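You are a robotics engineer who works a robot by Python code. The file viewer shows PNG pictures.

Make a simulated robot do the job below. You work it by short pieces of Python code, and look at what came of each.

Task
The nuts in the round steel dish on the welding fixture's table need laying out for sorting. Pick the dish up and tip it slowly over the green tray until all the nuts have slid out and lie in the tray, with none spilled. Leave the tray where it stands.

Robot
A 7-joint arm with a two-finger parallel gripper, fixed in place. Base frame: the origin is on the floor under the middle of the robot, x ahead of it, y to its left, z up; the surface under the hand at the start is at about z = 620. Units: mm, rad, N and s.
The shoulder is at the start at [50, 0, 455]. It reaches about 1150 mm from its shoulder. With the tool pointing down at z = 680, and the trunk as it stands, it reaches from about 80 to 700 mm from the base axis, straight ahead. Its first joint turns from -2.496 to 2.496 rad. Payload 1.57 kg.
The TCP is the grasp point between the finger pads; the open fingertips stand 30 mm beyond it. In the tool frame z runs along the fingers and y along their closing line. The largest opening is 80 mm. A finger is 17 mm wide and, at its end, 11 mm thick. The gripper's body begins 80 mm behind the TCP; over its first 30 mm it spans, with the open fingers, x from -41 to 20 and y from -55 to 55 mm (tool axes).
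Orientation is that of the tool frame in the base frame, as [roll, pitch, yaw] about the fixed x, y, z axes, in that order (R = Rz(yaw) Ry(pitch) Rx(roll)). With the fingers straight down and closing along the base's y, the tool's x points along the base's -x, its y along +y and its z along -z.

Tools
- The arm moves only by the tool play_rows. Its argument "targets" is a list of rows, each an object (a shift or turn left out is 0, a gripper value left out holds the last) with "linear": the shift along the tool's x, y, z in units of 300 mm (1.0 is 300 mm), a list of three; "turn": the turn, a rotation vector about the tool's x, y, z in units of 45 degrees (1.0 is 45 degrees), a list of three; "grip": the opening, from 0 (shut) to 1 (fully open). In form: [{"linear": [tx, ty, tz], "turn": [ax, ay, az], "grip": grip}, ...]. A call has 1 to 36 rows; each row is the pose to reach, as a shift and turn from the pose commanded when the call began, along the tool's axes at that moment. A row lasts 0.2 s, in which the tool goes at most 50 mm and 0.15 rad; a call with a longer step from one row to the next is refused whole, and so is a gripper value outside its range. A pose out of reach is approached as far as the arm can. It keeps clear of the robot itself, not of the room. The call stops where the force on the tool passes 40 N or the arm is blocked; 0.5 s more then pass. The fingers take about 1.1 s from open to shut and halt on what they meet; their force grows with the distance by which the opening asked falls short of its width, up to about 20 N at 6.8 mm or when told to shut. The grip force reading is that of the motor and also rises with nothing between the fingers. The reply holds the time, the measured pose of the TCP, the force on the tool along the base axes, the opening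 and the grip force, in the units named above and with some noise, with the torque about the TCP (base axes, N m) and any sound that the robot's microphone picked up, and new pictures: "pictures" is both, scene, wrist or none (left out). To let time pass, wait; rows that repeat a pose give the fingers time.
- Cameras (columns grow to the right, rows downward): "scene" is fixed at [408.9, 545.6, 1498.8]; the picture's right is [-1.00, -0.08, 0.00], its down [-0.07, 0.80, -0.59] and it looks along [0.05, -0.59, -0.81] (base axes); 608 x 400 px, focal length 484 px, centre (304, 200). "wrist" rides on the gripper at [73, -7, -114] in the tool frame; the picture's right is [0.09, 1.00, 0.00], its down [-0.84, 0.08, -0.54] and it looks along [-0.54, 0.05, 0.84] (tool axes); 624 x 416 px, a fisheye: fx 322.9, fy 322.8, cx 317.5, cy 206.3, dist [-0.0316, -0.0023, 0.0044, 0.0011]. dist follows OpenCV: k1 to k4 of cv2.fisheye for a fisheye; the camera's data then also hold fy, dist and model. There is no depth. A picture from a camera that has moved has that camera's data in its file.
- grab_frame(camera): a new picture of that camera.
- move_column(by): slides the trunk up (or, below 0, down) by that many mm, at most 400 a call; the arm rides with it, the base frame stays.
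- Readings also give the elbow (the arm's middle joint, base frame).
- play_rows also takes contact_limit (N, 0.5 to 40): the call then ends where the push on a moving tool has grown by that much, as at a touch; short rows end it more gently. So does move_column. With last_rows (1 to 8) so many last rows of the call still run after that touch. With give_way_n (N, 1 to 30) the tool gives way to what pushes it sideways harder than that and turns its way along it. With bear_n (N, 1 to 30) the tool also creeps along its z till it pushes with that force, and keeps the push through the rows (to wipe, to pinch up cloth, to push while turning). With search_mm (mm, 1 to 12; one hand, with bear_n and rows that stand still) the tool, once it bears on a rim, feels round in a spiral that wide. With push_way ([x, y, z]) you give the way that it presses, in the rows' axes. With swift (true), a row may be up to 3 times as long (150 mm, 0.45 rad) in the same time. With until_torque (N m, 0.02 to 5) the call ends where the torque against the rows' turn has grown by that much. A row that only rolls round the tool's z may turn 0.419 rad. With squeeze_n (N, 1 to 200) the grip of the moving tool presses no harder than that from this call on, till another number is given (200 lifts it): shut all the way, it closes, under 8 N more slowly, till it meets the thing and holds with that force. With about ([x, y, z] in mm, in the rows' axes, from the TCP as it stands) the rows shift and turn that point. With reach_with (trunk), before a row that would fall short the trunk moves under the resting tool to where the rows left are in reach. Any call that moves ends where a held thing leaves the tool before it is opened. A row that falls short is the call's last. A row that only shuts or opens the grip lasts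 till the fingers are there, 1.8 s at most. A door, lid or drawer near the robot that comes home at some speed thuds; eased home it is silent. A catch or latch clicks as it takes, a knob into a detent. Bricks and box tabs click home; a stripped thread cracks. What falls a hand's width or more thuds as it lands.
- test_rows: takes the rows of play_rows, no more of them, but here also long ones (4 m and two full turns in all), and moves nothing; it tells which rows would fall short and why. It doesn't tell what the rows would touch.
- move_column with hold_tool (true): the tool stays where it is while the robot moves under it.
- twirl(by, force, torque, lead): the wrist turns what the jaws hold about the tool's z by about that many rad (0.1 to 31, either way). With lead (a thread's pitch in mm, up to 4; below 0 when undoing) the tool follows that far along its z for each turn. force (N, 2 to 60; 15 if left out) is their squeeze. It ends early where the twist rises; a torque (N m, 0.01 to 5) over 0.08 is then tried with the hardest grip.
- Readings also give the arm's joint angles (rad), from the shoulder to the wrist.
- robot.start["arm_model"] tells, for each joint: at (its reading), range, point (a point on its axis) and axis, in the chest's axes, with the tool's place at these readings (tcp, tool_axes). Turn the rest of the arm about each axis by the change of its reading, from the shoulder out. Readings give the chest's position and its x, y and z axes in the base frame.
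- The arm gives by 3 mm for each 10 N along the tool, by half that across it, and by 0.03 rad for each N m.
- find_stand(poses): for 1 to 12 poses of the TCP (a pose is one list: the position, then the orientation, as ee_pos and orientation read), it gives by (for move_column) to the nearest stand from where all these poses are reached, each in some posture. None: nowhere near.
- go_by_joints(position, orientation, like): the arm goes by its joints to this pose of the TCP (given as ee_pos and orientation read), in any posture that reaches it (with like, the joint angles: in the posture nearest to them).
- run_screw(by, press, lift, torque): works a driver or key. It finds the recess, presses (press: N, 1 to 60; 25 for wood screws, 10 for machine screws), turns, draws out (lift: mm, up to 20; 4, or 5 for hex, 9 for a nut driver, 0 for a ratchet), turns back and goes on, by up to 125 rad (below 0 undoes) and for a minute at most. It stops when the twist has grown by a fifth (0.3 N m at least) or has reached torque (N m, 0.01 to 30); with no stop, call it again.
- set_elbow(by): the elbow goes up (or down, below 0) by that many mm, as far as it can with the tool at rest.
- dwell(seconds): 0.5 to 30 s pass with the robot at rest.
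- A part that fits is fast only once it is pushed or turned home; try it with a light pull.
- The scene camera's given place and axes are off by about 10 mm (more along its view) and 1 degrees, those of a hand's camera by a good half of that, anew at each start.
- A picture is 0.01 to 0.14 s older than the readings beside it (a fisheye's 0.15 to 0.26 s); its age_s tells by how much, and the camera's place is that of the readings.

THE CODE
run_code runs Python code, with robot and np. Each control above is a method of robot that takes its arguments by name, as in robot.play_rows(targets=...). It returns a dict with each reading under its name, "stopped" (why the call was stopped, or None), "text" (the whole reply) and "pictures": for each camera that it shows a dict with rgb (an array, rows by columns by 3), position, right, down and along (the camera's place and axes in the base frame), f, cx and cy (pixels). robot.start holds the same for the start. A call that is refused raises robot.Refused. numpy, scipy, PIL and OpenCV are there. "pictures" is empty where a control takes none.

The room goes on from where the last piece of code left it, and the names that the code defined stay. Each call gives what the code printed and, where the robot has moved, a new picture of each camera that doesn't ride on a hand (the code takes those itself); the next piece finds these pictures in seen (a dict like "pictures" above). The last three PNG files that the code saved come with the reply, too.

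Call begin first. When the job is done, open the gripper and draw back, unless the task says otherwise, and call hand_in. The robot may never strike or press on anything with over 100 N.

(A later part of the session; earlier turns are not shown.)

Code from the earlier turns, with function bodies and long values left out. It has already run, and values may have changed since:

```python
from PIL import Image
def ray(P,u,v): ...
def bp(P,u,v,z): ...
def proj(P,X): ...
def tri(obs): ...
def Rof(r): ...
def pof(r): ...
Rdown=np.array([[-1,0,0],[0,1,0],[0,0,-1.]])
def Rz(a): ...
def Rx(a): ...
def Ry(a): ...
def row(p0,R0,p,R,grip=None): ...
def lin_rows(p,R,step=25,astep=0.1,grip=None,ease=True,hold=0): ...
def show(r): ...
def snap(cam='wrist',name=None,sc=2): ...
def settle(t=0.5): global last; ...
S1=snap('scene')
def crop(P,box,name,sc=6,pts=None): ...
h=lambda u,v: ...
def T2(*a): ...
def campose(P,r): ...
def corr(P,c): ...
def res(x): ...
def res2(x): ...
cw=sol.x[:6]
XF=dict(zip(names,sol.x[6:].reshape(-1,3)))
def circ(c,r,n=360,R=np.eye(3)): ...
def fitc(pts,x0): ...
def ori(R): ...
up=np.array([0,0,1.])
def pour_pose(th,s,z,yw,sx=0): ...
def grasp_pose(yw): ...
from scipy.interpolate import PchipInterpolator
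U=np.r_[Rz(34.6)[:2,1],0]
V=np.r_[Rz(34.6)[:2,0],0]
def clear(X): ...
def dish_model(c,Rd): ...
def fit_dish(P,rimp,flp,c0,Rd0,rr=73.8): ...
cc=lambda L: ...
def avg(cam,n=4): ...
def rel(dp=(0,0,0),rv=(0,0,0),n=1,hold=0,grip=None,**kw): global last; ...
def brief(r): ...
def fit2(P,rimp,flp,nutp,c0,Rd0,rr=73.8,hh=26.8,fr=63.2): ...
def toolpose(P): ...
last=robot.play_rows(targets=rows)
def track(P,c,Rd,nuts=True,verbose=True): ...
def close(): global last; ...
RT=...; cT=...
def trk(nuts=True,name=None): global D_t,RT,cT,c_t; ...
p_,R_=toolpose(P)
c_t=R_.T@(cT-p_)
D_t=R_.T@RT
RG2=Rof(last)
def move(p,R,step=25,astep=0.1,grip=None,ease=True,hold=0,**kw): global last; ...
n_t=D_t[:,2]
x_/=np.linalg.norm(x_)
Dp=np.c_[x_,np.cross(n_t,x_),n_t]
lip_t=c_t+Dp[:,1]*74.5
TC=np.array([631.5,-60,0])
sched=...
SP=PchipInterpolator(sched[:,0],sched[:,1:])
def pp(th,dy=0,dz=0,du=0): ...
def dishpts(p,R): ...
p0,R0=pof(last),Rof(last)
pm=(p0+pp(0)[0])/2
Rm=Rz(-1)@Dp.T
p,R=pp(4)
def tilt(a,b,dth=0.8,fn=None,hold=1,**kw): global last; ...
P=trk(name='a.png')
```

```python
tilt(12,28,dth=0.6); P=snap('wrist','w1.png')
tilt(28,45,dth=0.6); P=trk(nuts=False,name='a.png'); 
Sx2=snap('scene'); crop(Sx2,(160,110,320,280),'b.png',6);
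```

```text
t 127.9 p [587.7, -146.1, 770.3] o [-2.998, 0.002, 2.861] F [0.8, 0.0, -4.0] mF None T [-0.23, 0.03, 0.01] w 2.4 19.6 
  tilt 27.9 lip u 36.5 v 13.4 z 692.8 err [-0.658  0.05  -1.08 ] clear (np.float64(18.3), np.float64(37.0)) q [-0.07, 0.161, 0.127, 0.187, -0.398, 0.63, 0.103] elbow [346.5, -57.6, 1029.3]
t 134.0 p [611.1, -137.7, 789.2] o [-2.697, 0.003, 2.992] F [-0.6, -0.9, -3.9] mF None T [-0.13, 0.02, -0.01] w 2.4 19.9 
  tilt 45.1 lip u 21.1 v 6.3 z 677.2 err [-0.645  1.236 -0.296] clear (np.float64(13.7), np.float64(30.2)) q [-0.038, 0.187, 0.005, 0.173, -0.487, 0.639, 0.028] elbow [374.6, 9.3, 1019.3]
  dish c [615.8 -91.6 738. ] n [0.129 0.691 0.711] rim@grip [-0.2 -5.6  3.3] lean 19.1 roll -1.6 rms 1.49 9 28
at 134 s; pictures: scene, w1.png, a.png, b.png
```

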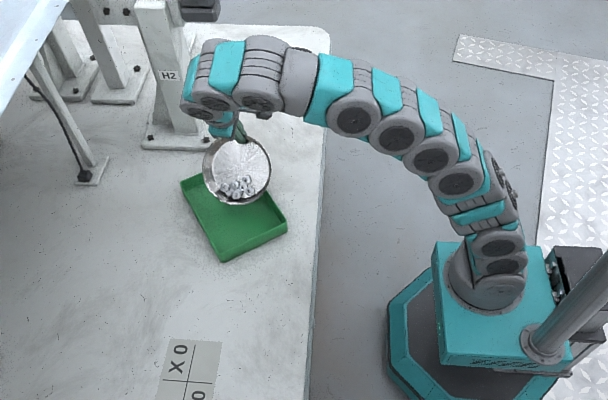

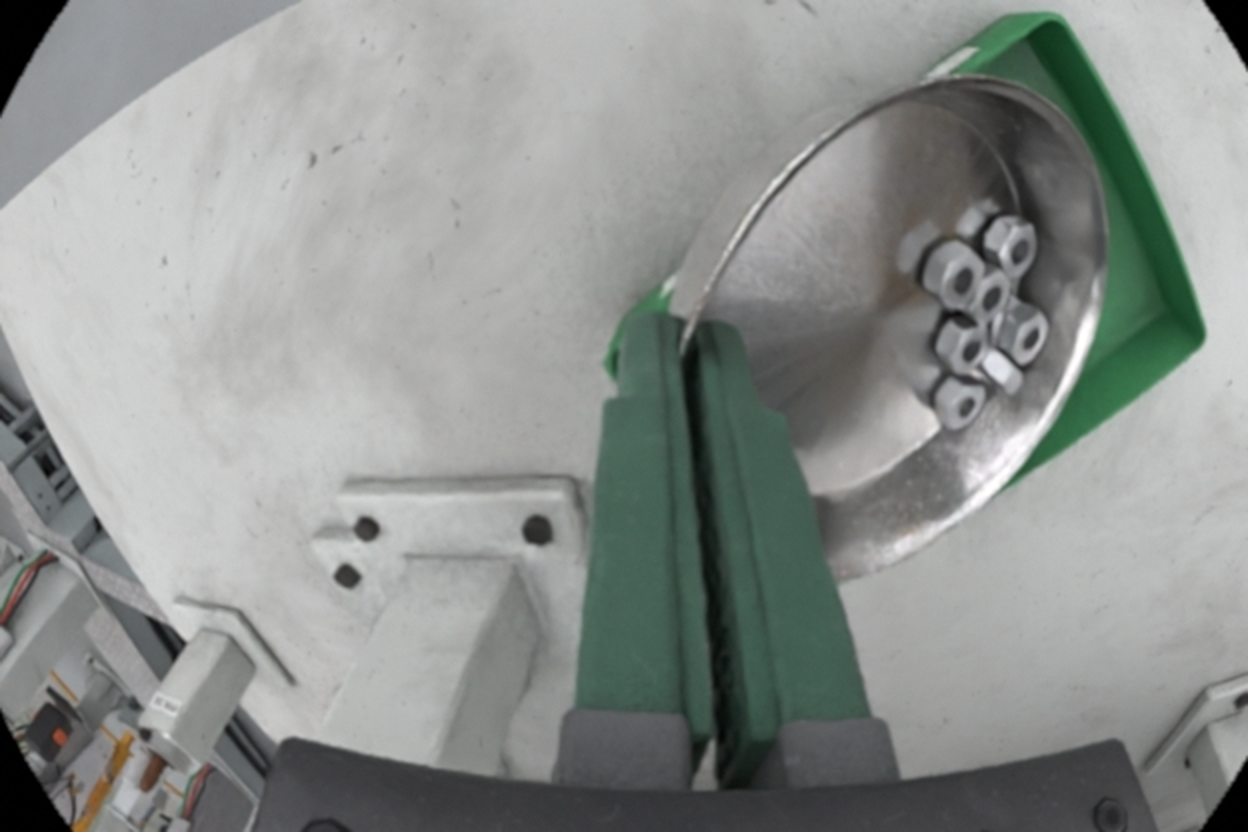

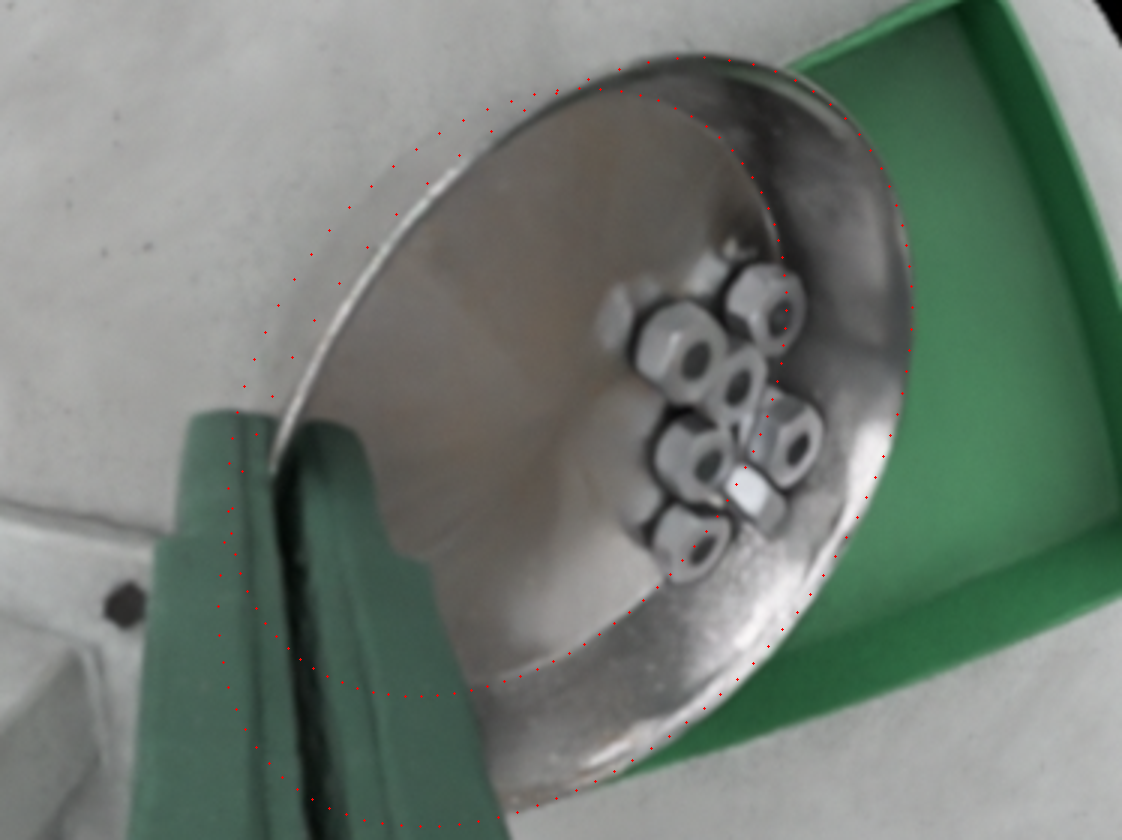

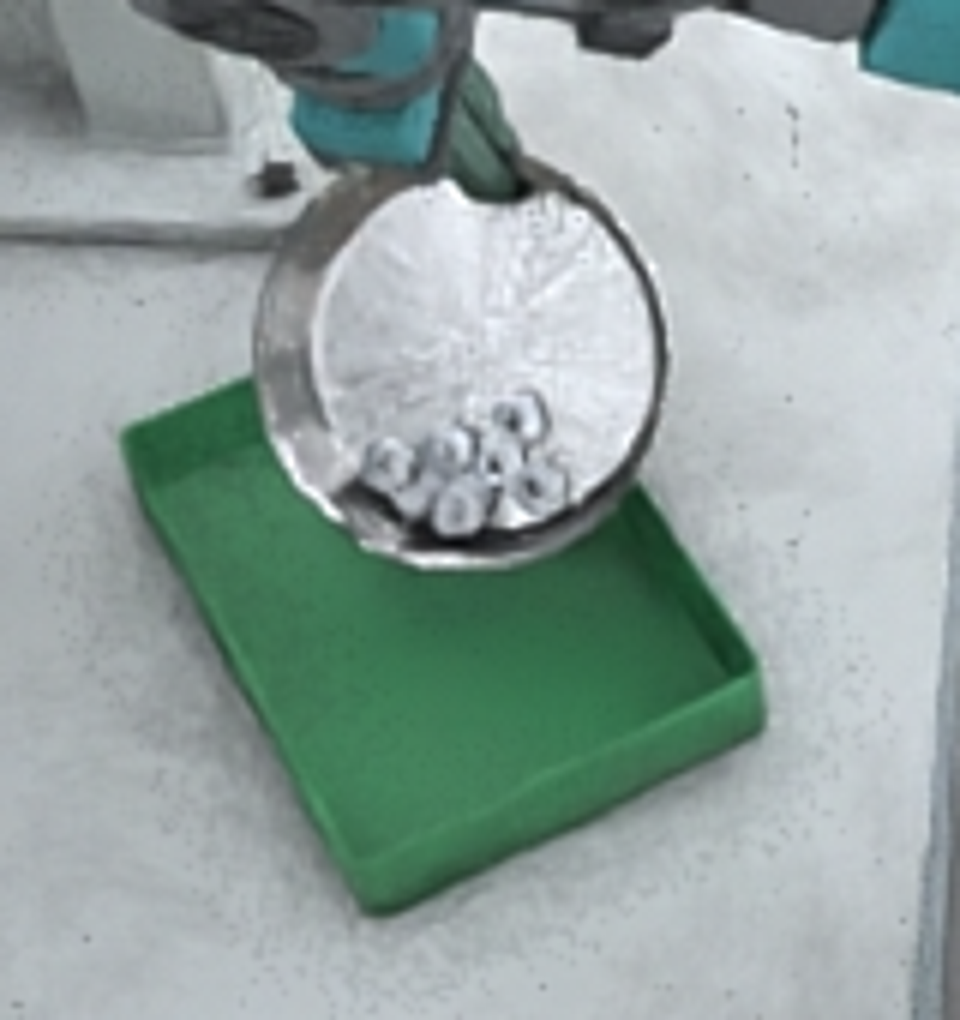

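```python
def ovl(name):
    P=corr(snap('wrist'),cw); p_,R_=toolpose(P)
    crop(P,(250,0,624,300),name,3,proj(P,dish_model(p_+R_@c_t,R_@D_t))); return P
tilt(45,64,dth=0.6); P=ovl('w1.png')
tilt(64,80,dth=0.55); P=ovl('a.png')
Sx2=snap('scene'); crop(Sx2,(160,110,320,280),'b.png',6);
```

```text
t 140.8 p [637.1, -113.3, 802.2] o [-2.366, 0.002, -3.014] F [0.8, -0.2, -4.5] mF None T [-0.03, -0.01, 0.0] w 2.4 19.9 
  tilt 64.1 lip u 4.9 v -0.3 z 663.9 err [-1.044  0.202  0.879] clear (np.float64(14.4), np.float64(29.1)) q [-0.017, 0.168, -0.126, 0.232, -0.572, 0.557, -0.045] elbow [360.4, 80.1, 1008.8]
t 147.2 p [644.3, -81.6, 802.7] o [-2.08, 0.005, -2.759] F [-0.2, 0.7, -3.8] mF None T [0.08, 0.06, -0.03] w 2.4 19.8 
  tilt 80.5 lip u -8.8 v 1.0 z 653.7 err [ 0.6   -0.213  0.484] clear (np.float64(23.2), np.float64(29.2)) q [-0.061, 0.119, -0.237, 0.34, -0.653, 0.429, 0.058] elbow [311.7, 138.6, 991.8]
at 147 s; pictures: scene, w1.png, a.png, b.png
```

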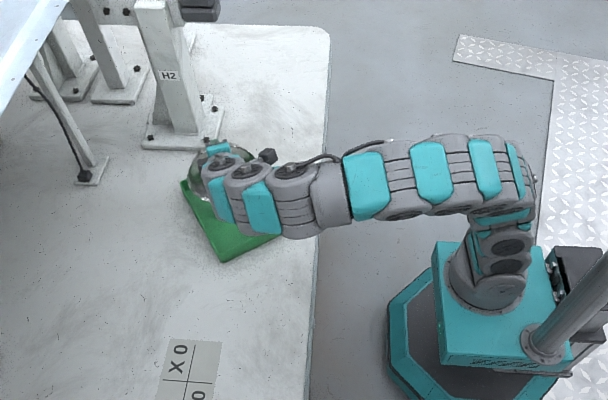

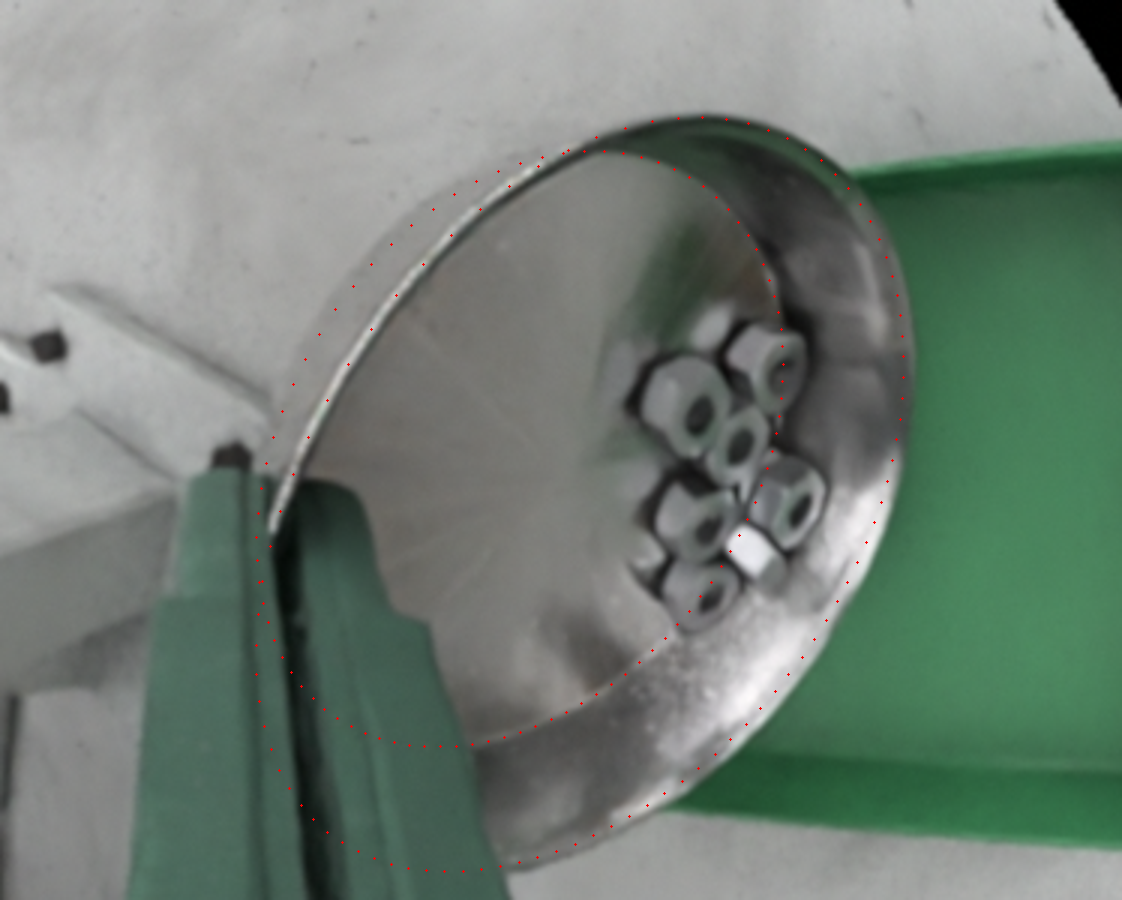

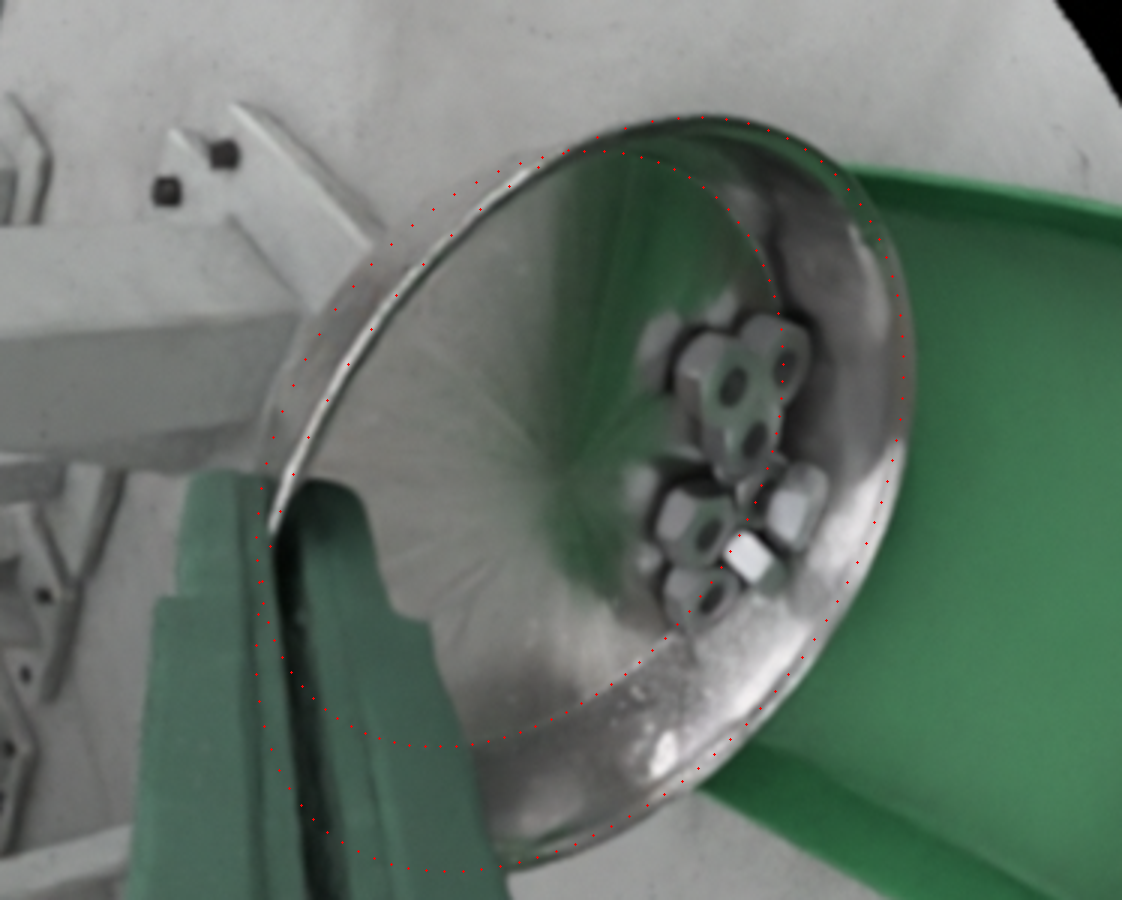

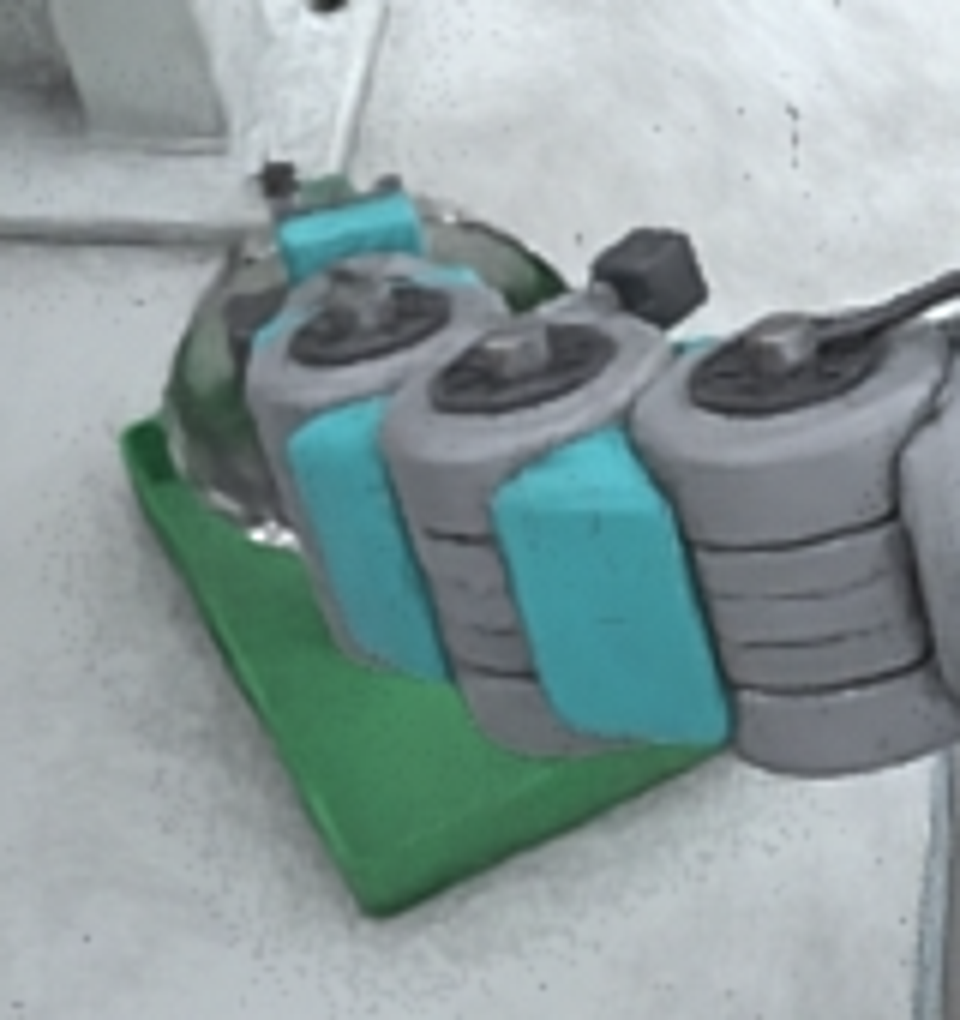

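```python
tilt(80,91,dth=0.4,hold=2); P=ovl('w1.png')
tilt(91,102,dth=0.4,hold=3); P=ovl('a.png')
```

```text
t 153.2 p [632.9, -58.1, 800.2] o [-1.889, 0.001, -2.611] F [-1.0, -0.7, -3.4] mF [0.16, 0.02, -2.96] T [0.09, 0.06, -0.04] w 2.4 20.2 
  tilt 91.4 lip u -11.3 v -0.1 z 650.8 err [-1.524  1.865  0.68 ] clear (np.float64(23.7), np.float64(26.3)) q [-0.08, 0.084, -0.368, 0.408, -0.646, 0.34, 0.183] elbow [271.5, 185.1, 960.9]
t 159.5 p [620.0, -40.9, 795.9] o [-1.698, -0.002, -2.551] F [-0.4, 0.3, -2.8] mF [-0.1, 0.05, -3.1] T [0.13, 0.08, 0.01] w 2.4 20.0 
  tilt 102.4 lip u -18.0 v -1.0 z 651.5 err [-1.178  0.946  1.236] clear (np.float64(23.2), np.float64(27.0)) q [-0.119, 0.072, -0.52, 0.452, -0.606, 0.293, 0.347] elbow [243.3, 232.2, 910.0]
at 160 s; pictures: scene, w1.png, a.png
```

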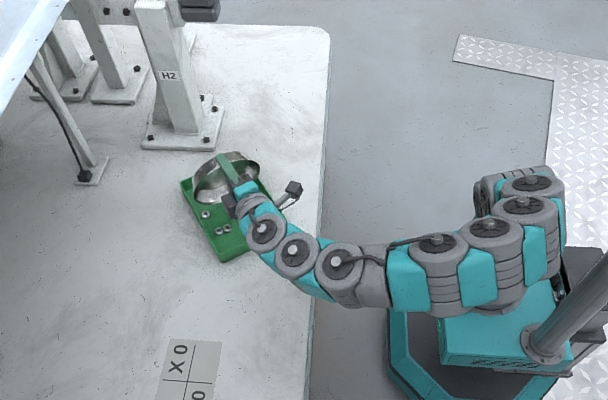

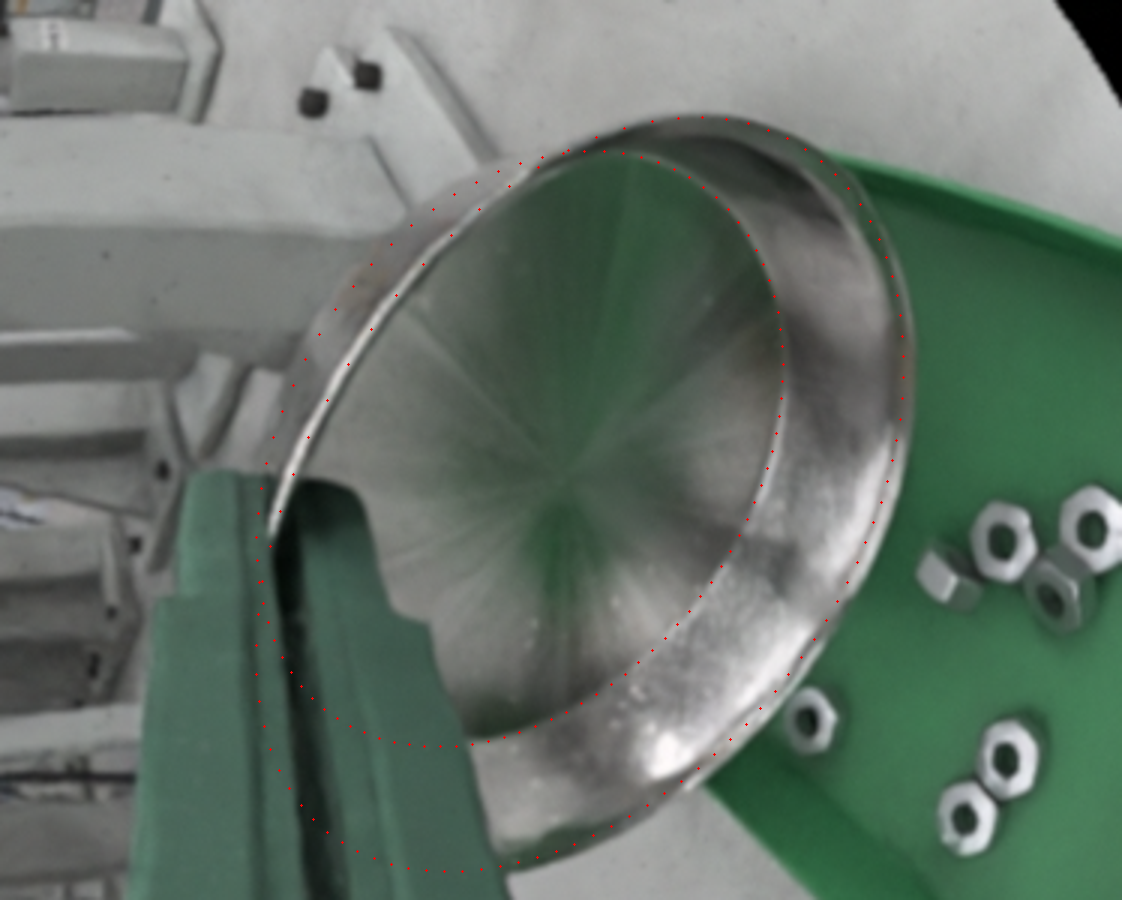

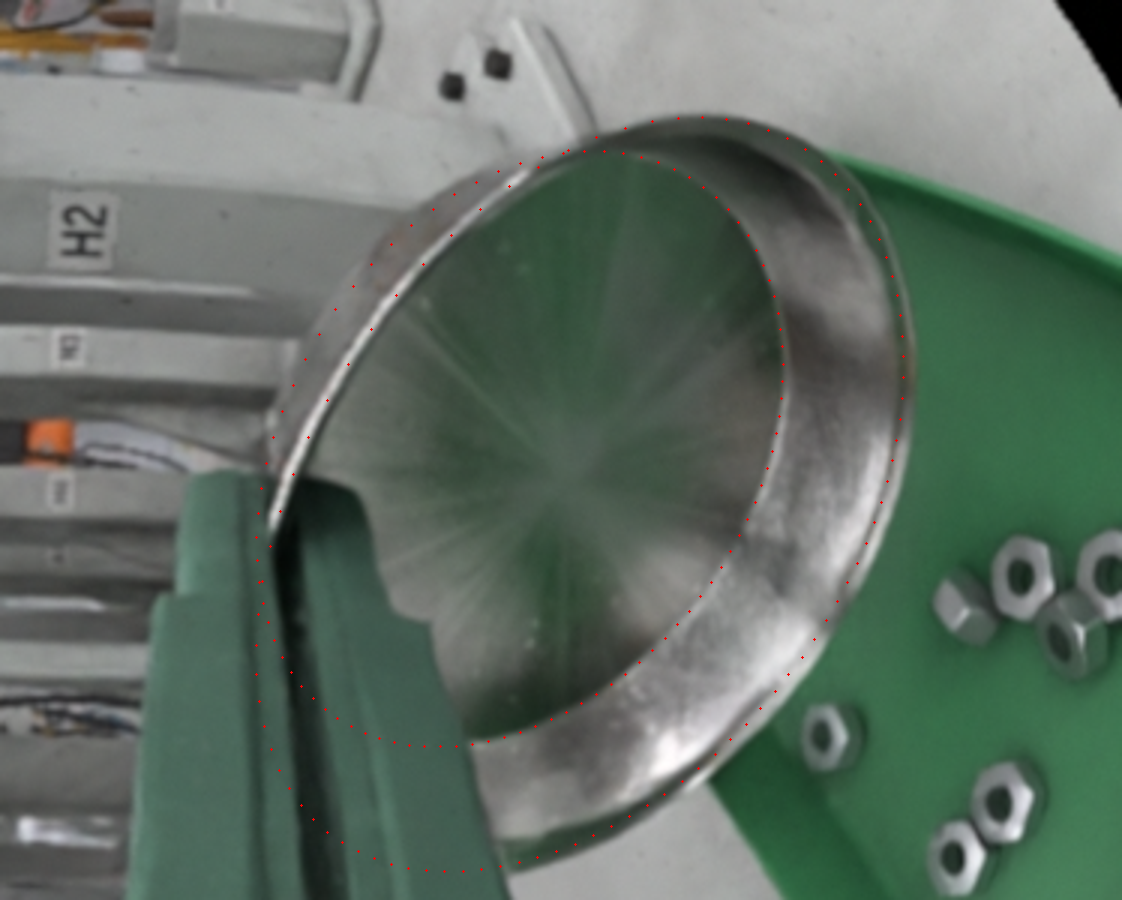

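```python
p,R=pp(102,dz=40); move(p,R,step=8); P=snap('wrist','w1.png')
home=np.array([499.5,203.7,0])
def back(t):
    th=102*(1-t); yw=34+(15-34)*t
    R=Rz(yw)@Rx(-th)@Dp.T
    cs=p+pp(102)[1]@c_t
    c=cs+(home-cs)*t; c[2]=0
    q=c-R@c_t; q[2]+=690-dishpts(q,R)[:,2].min()
    return q,R
for t in np.linspace(0,1,6): print(t,back(t)[0],clear(dishpts(*back(t))))
p0,R0=pof(last),Rof(last)
rows=[row(p0,R0,*back(t)) for t in (lambda s:s*s*(3-2*s))(np.linspace(0,1,36)[1:])]
t=robot.test_rows(targets=rows); print(t['text'])
```

```text
t 161.4 p [621.5, -41.4, 834.8] o [-1.704, 0.008, -2.541] F [-0.4, 0.1, -2.1] mF None T [0.14, 0.05, 0.01] w 2.4 20.1 
0.0 [621.299 -41.776 835.153] (np.float64(53.2), np.float64(66.0))
0.2 [609.277 -10.708 839.813] (np.float64(48.5), np.float64(66.0))
0.4 [594.058  18.895 837.942] (np.float64(30.0), np.float64(66.0))
0.6000000000000001 [574.278  50.401 819.585] (np.float64(71.9), np.float64(66.0))
0.8 [549.565  87.066 784.973] (np.float64(87.3), np.float64(66.0))
1.0 [520.533 131.502 738.448] (np.float64(117.9), np.float64(66.0))
every row is in reach
at 161 s; pictures: scene, w1.png
```

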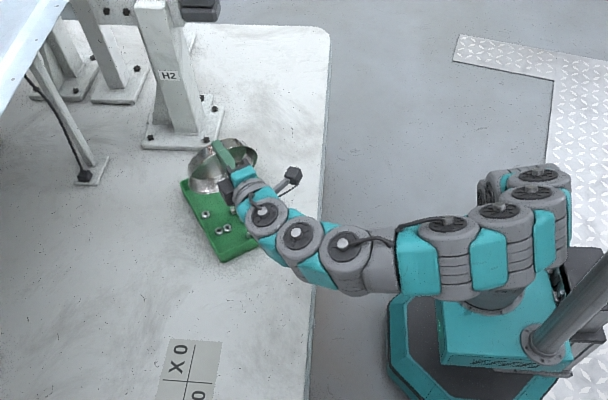

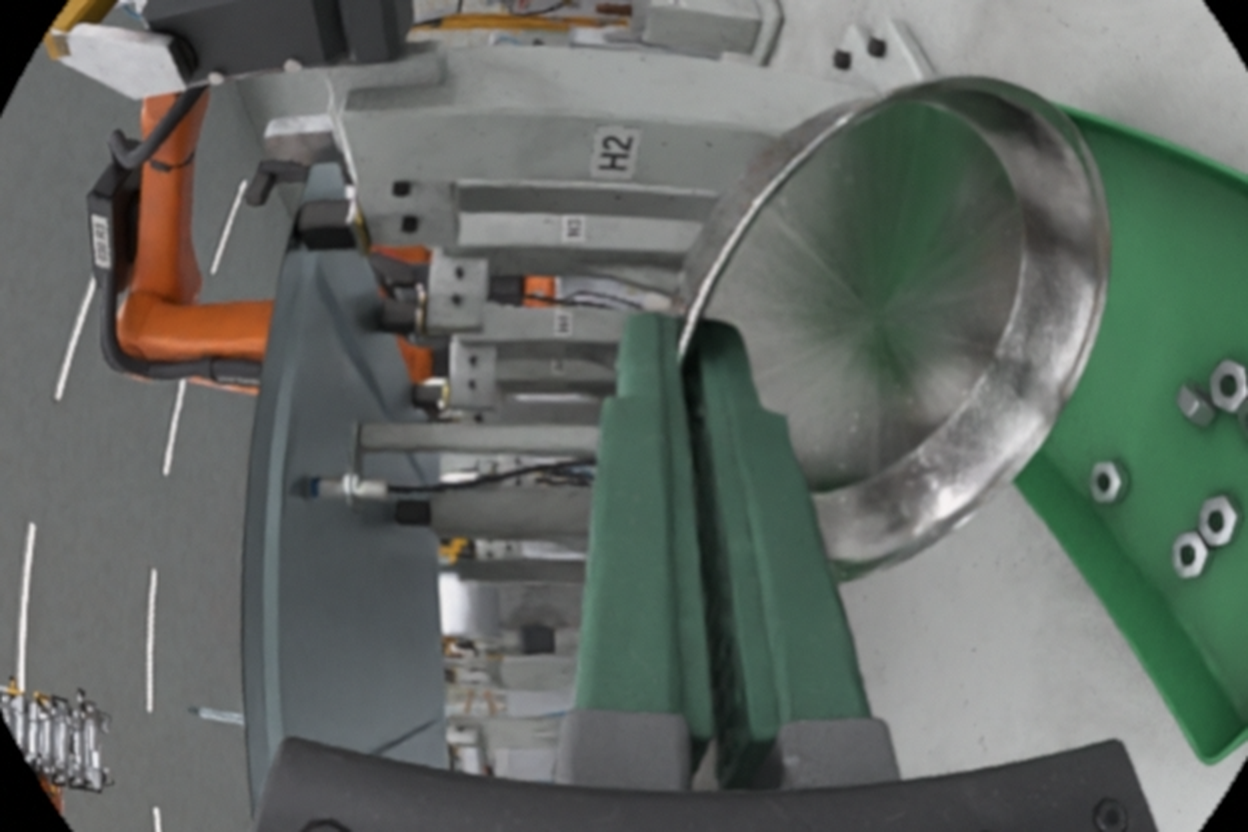

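```python
ts=(lambda s:s*s*(3-2*s))(np.linspace(0,1,61))
p0,R0=pof(last),Rof(last)
last=robot.play_rows(targets=[row(p0,R0,*back(t)) for t in ts[1:31]]); brief(last)
if not last['stopped']:
    p0,R0=pof(last),Rof(last)
    last=robot.play_rows(targets=[row(p0,R0,*back(t)) for t in ts[31:]]); brief(last)
brief(settle(1.0)); P=ovl('a.png'); snap('wrist','w1.png')
Sx2=avg('scene',3); crop(Sx2,(160,130,340,380),'b.png',5);
```

```text
t 167.9 p [584.5, 33.0, 830.7] o [-2.591, -0.001, -2.718] F [0.6, -0.2, -2.4] mF None T [-0.02, -0.03, -0.01] w 2.4 20.0 
t 174.3 p [520.2, 131.0, 739.5] o [2.795, -0.003, -2.884] F [-0.8, -0.9, -3.0] mF None T [-0.23, -0.05, -0.01] w 2.4 19.4 
t 175.3 p [520.2, 131.1, 739.4] o [2.794, -0.005, -2.883] F [-0.4, 0.6, -2.0] mF [0.02, -0.16, -2.85] T [-0.19, -0.06, 0.0] w 2.4 20.1
at 175 s; pictures: scene, a.png, w1.png, b.png
```

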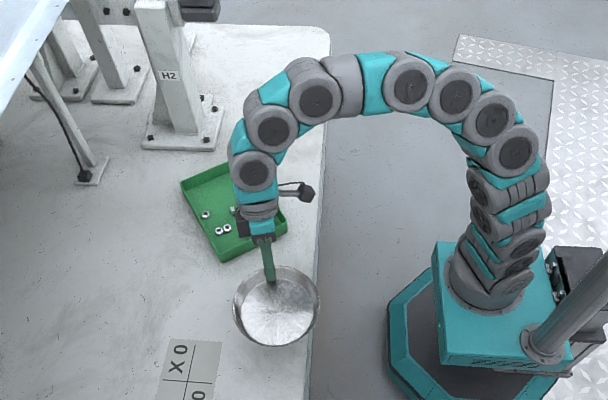

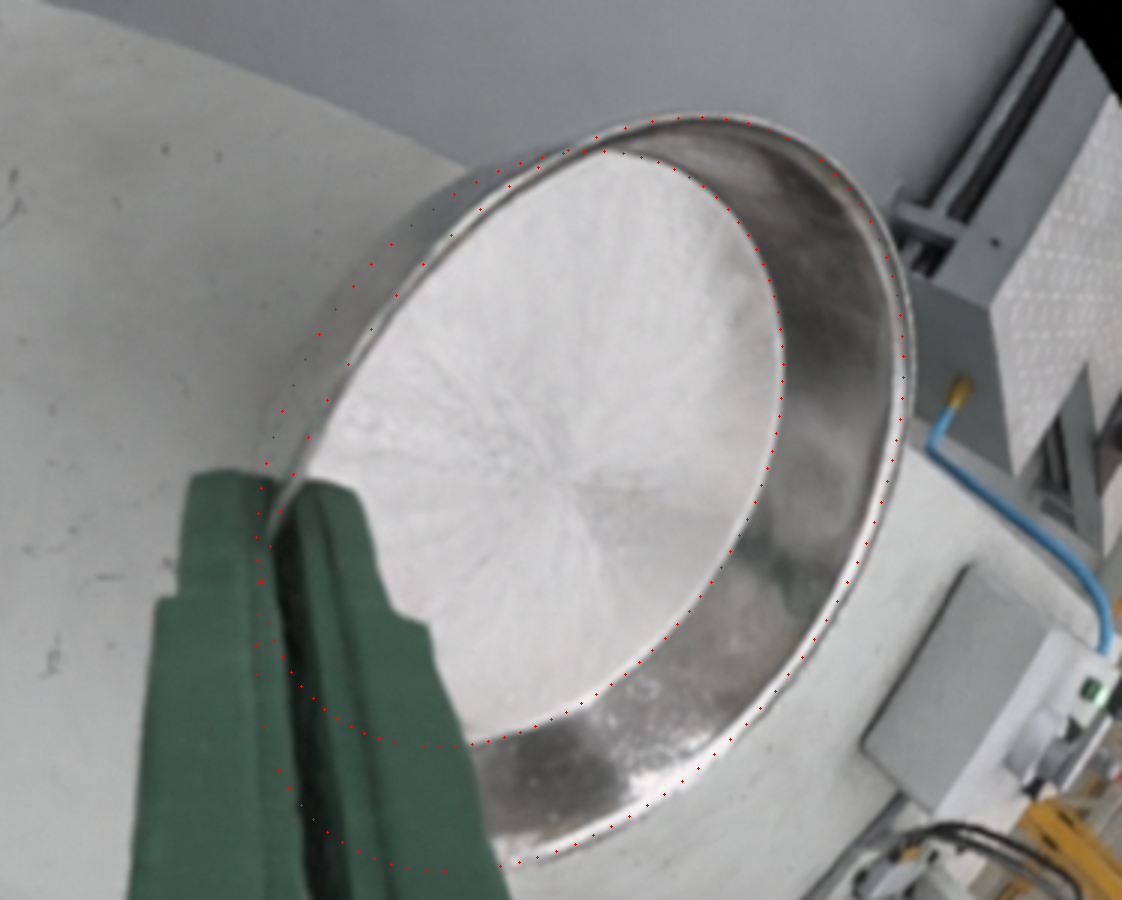

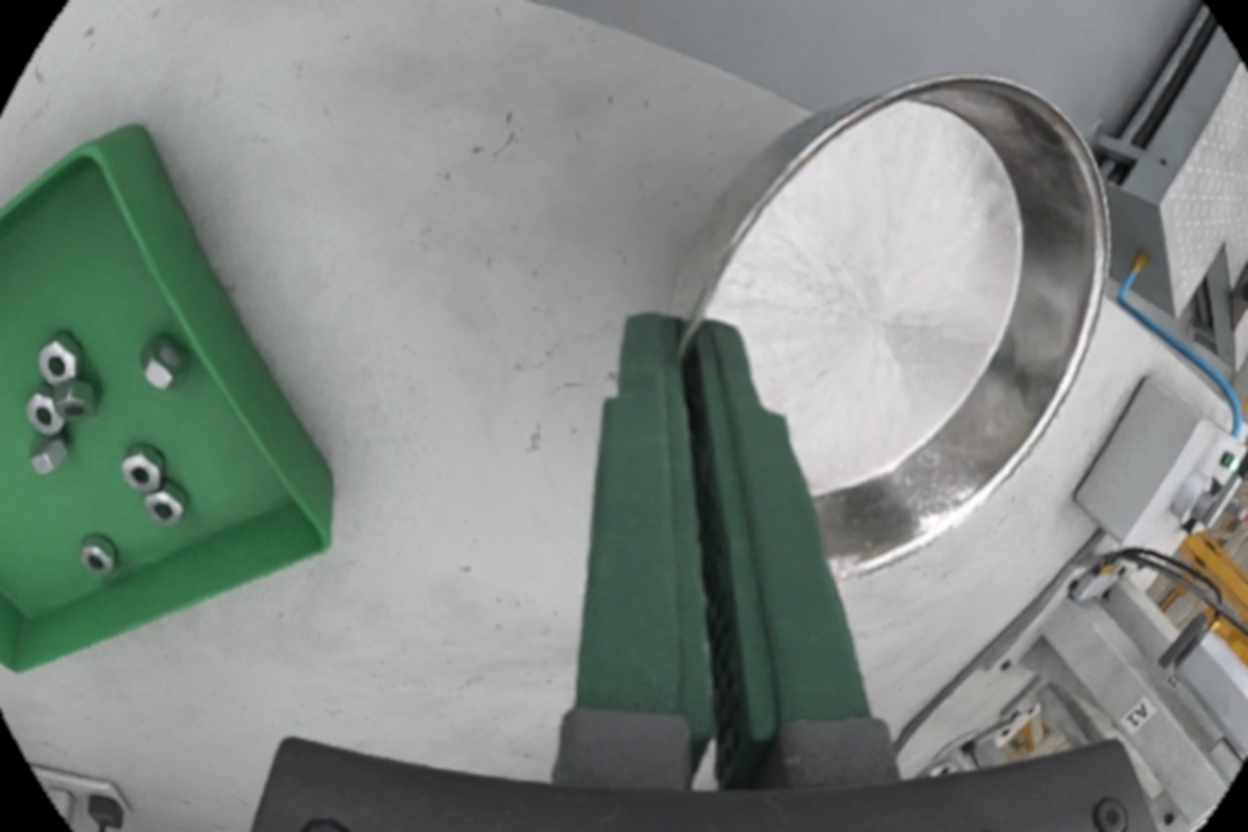

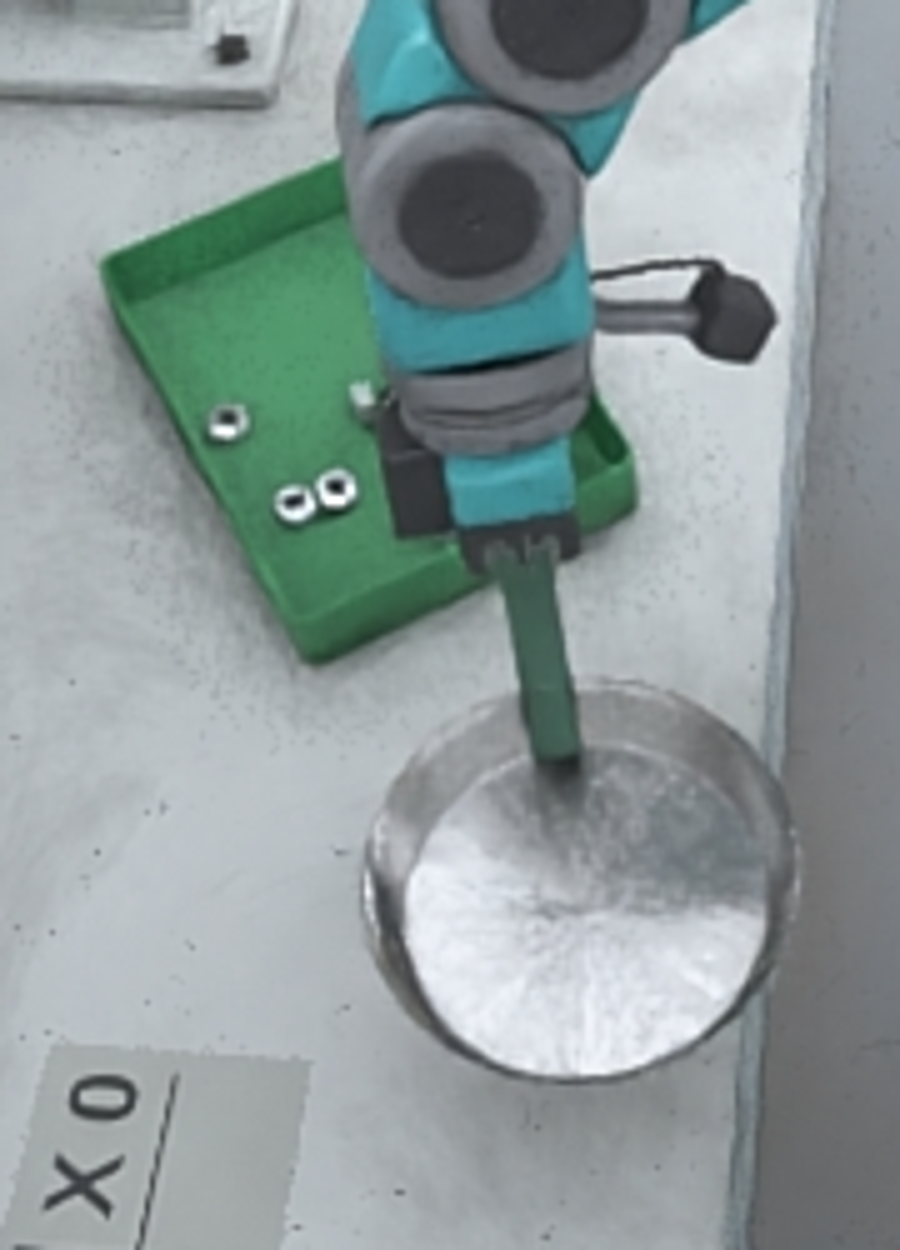

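```python
pH,RH=back(1.0); pH=pH+[2,0,0]
move([pH[0],pH[1],677],RH,step=6); brief(settle(0.5))
move([pH[0],pH[1],663],RH,step=1.0,ease=False,contact_limit=2.8); brief(settle(1.0))
```

```text
t 179.0 p [521.9, 134.2, 675.6] o [2.8, -0.004, -2.876] F [0.1, -0.4, -2.9] mF None T [-0.2, -0.07, 0.0] w 2.4 20.1 
t 179.5 p [521.6, 133.9, 675.7] o [2.8, -0.004, -2.876] F [0.4, -0.1, -3.3] mF [-0.08, -0.35, -2.9] T [-0.2, -0.07, -0.03] w 2.4 20.1 
t 182.2 p [522.9, 129.9, 667.6] o [2.798, -0.001, -2.877] F [0.5, 0.6, -1.7] mF None T [-0.13, -0.11, -0.06] w 2.4 20.0 ["stopped in row 11: the force on the tool changed by as much as was asked; the commanded pose now lies on the row's line, as far along as the tool got"]
t 183.2 p [524.4, 129.4, 667.7] o [2.8, -0.005, -2.875] F [0.6, -1.2, -1.6] mF [0.1, -0.13, -0.7] T [-0.19, -0.07, 0.0] w 2.4 20.0
at 183 s; pictures: scene
```

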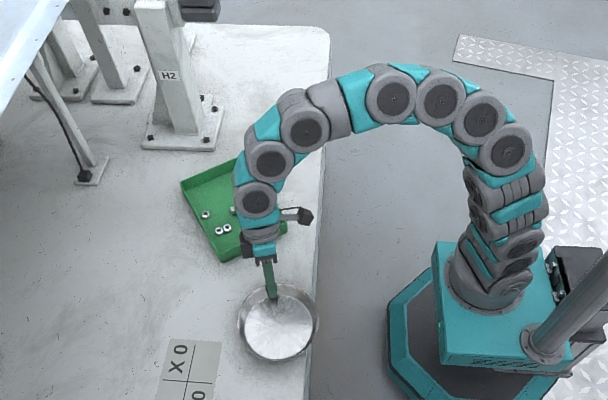

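```python
rel((0,0,-0.5),n=1)
rows=[{'linear':[0,0,0],'turn':[0,0,0],'grip':float(x)} for x in (0.06,0.12,0.18,0.24,0.28,0.28)]
last=robot.play_rows(targets=rows); brief(last); brief(settle(0.7))
R=Rof(last); move(pof(last)-R[:,2]*60,R,step=8,contact_limit=4)
move([570,20,780],Rz(10)@Rdown,step=15,grip=1.0); brief(settle(1.0))
Pf=corr(snap('wrist','w1.png'),cw)
move([470,-40,790],Rdown,step=15); brief(settle(2.0))
Pf2=corr(snap('wrist','w2.png'),cw)
Sf=avg('scene',3)
a=crop(S1,(160,130,340,380),None,4);b=crop(Sf,(160,130,340,380),None,4)
Image.fromarray(np.concatenate([a,b],1)).save('b.png')
print('tray corners predicted',proj(Pf,np.array([XF[k] for k in 'ABCD']))*2)
```

```text
t 183.7 p [522.3, 131.4, 667.4] o [2.798, 0.0, -2.877] F [1.9, -2.1, 2.1] mF None T [-0.06, -0.09, -0.04] w 2.4 19.8 
t 186.2 p [522.1, 128.1, 667.1] o [2.791, -0.004, -2.878] F [0.6, -0.1, -0.1] mF [0.06, 0.68, 0.16] T [-0.02, 0.01, -0.01] w 22.0 0.1 
t 186.8 p [522.0, 128.1, 667.0] o [2.795, -0.003, -2.877] F [0.9, -0.6, 0.3] mF [0.1, -0.1, 0.13] T [0.02, 0.02, -0.01] w 22.0 0.0 
t 190.2 p [529.9, 110.2, 721.6] o [2.795, -0.003, -2.877] F [-0.1, -0.2, 0.2] mF None T [-0.02, -0.05, -0.01] w 22.0 0.1 
t 193.1 p [568.5, 21.3, 781.2] o [3.141, -0.002, -2.969] F [0.1, 0.3, 1.0] mF None T [0.0, -0.03, -0.01] w 79.9 0.1 
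t 194.1 p [568.5, 21.4, 781.1] o [3.14, -0.001, -2.971] F [0.6, 0.8, -0.6] mF [0.03, 0.08, 0.19] T [-0.02, 0.04, 0.0] w 79.9 0.0 
t 196.7 p [470.8, -39.3, 791.7] o [-3.138, 0.002, -3.136] F [0.0, 0.7, 0.6] mF None T [-0.01, -0.03, -0.01] w 79.9 0.1 
t 198.7 p [471.2, -39.0, 791.6] o [-3.136, 0.002, -3.136] F [0.2, -0.2, -0.7] mF [0.09, 0.04, 0.09] T [0.04, 0.0, 0.0] w 79.9 0.1 
tray corners predicted [[165.067 267.912]
 [726.497 410.635]
 [609.903  43.66 ]
 [323.11  518.498]]
at 199 s; pictures: scene, w1.png, w2.png, b.png
```

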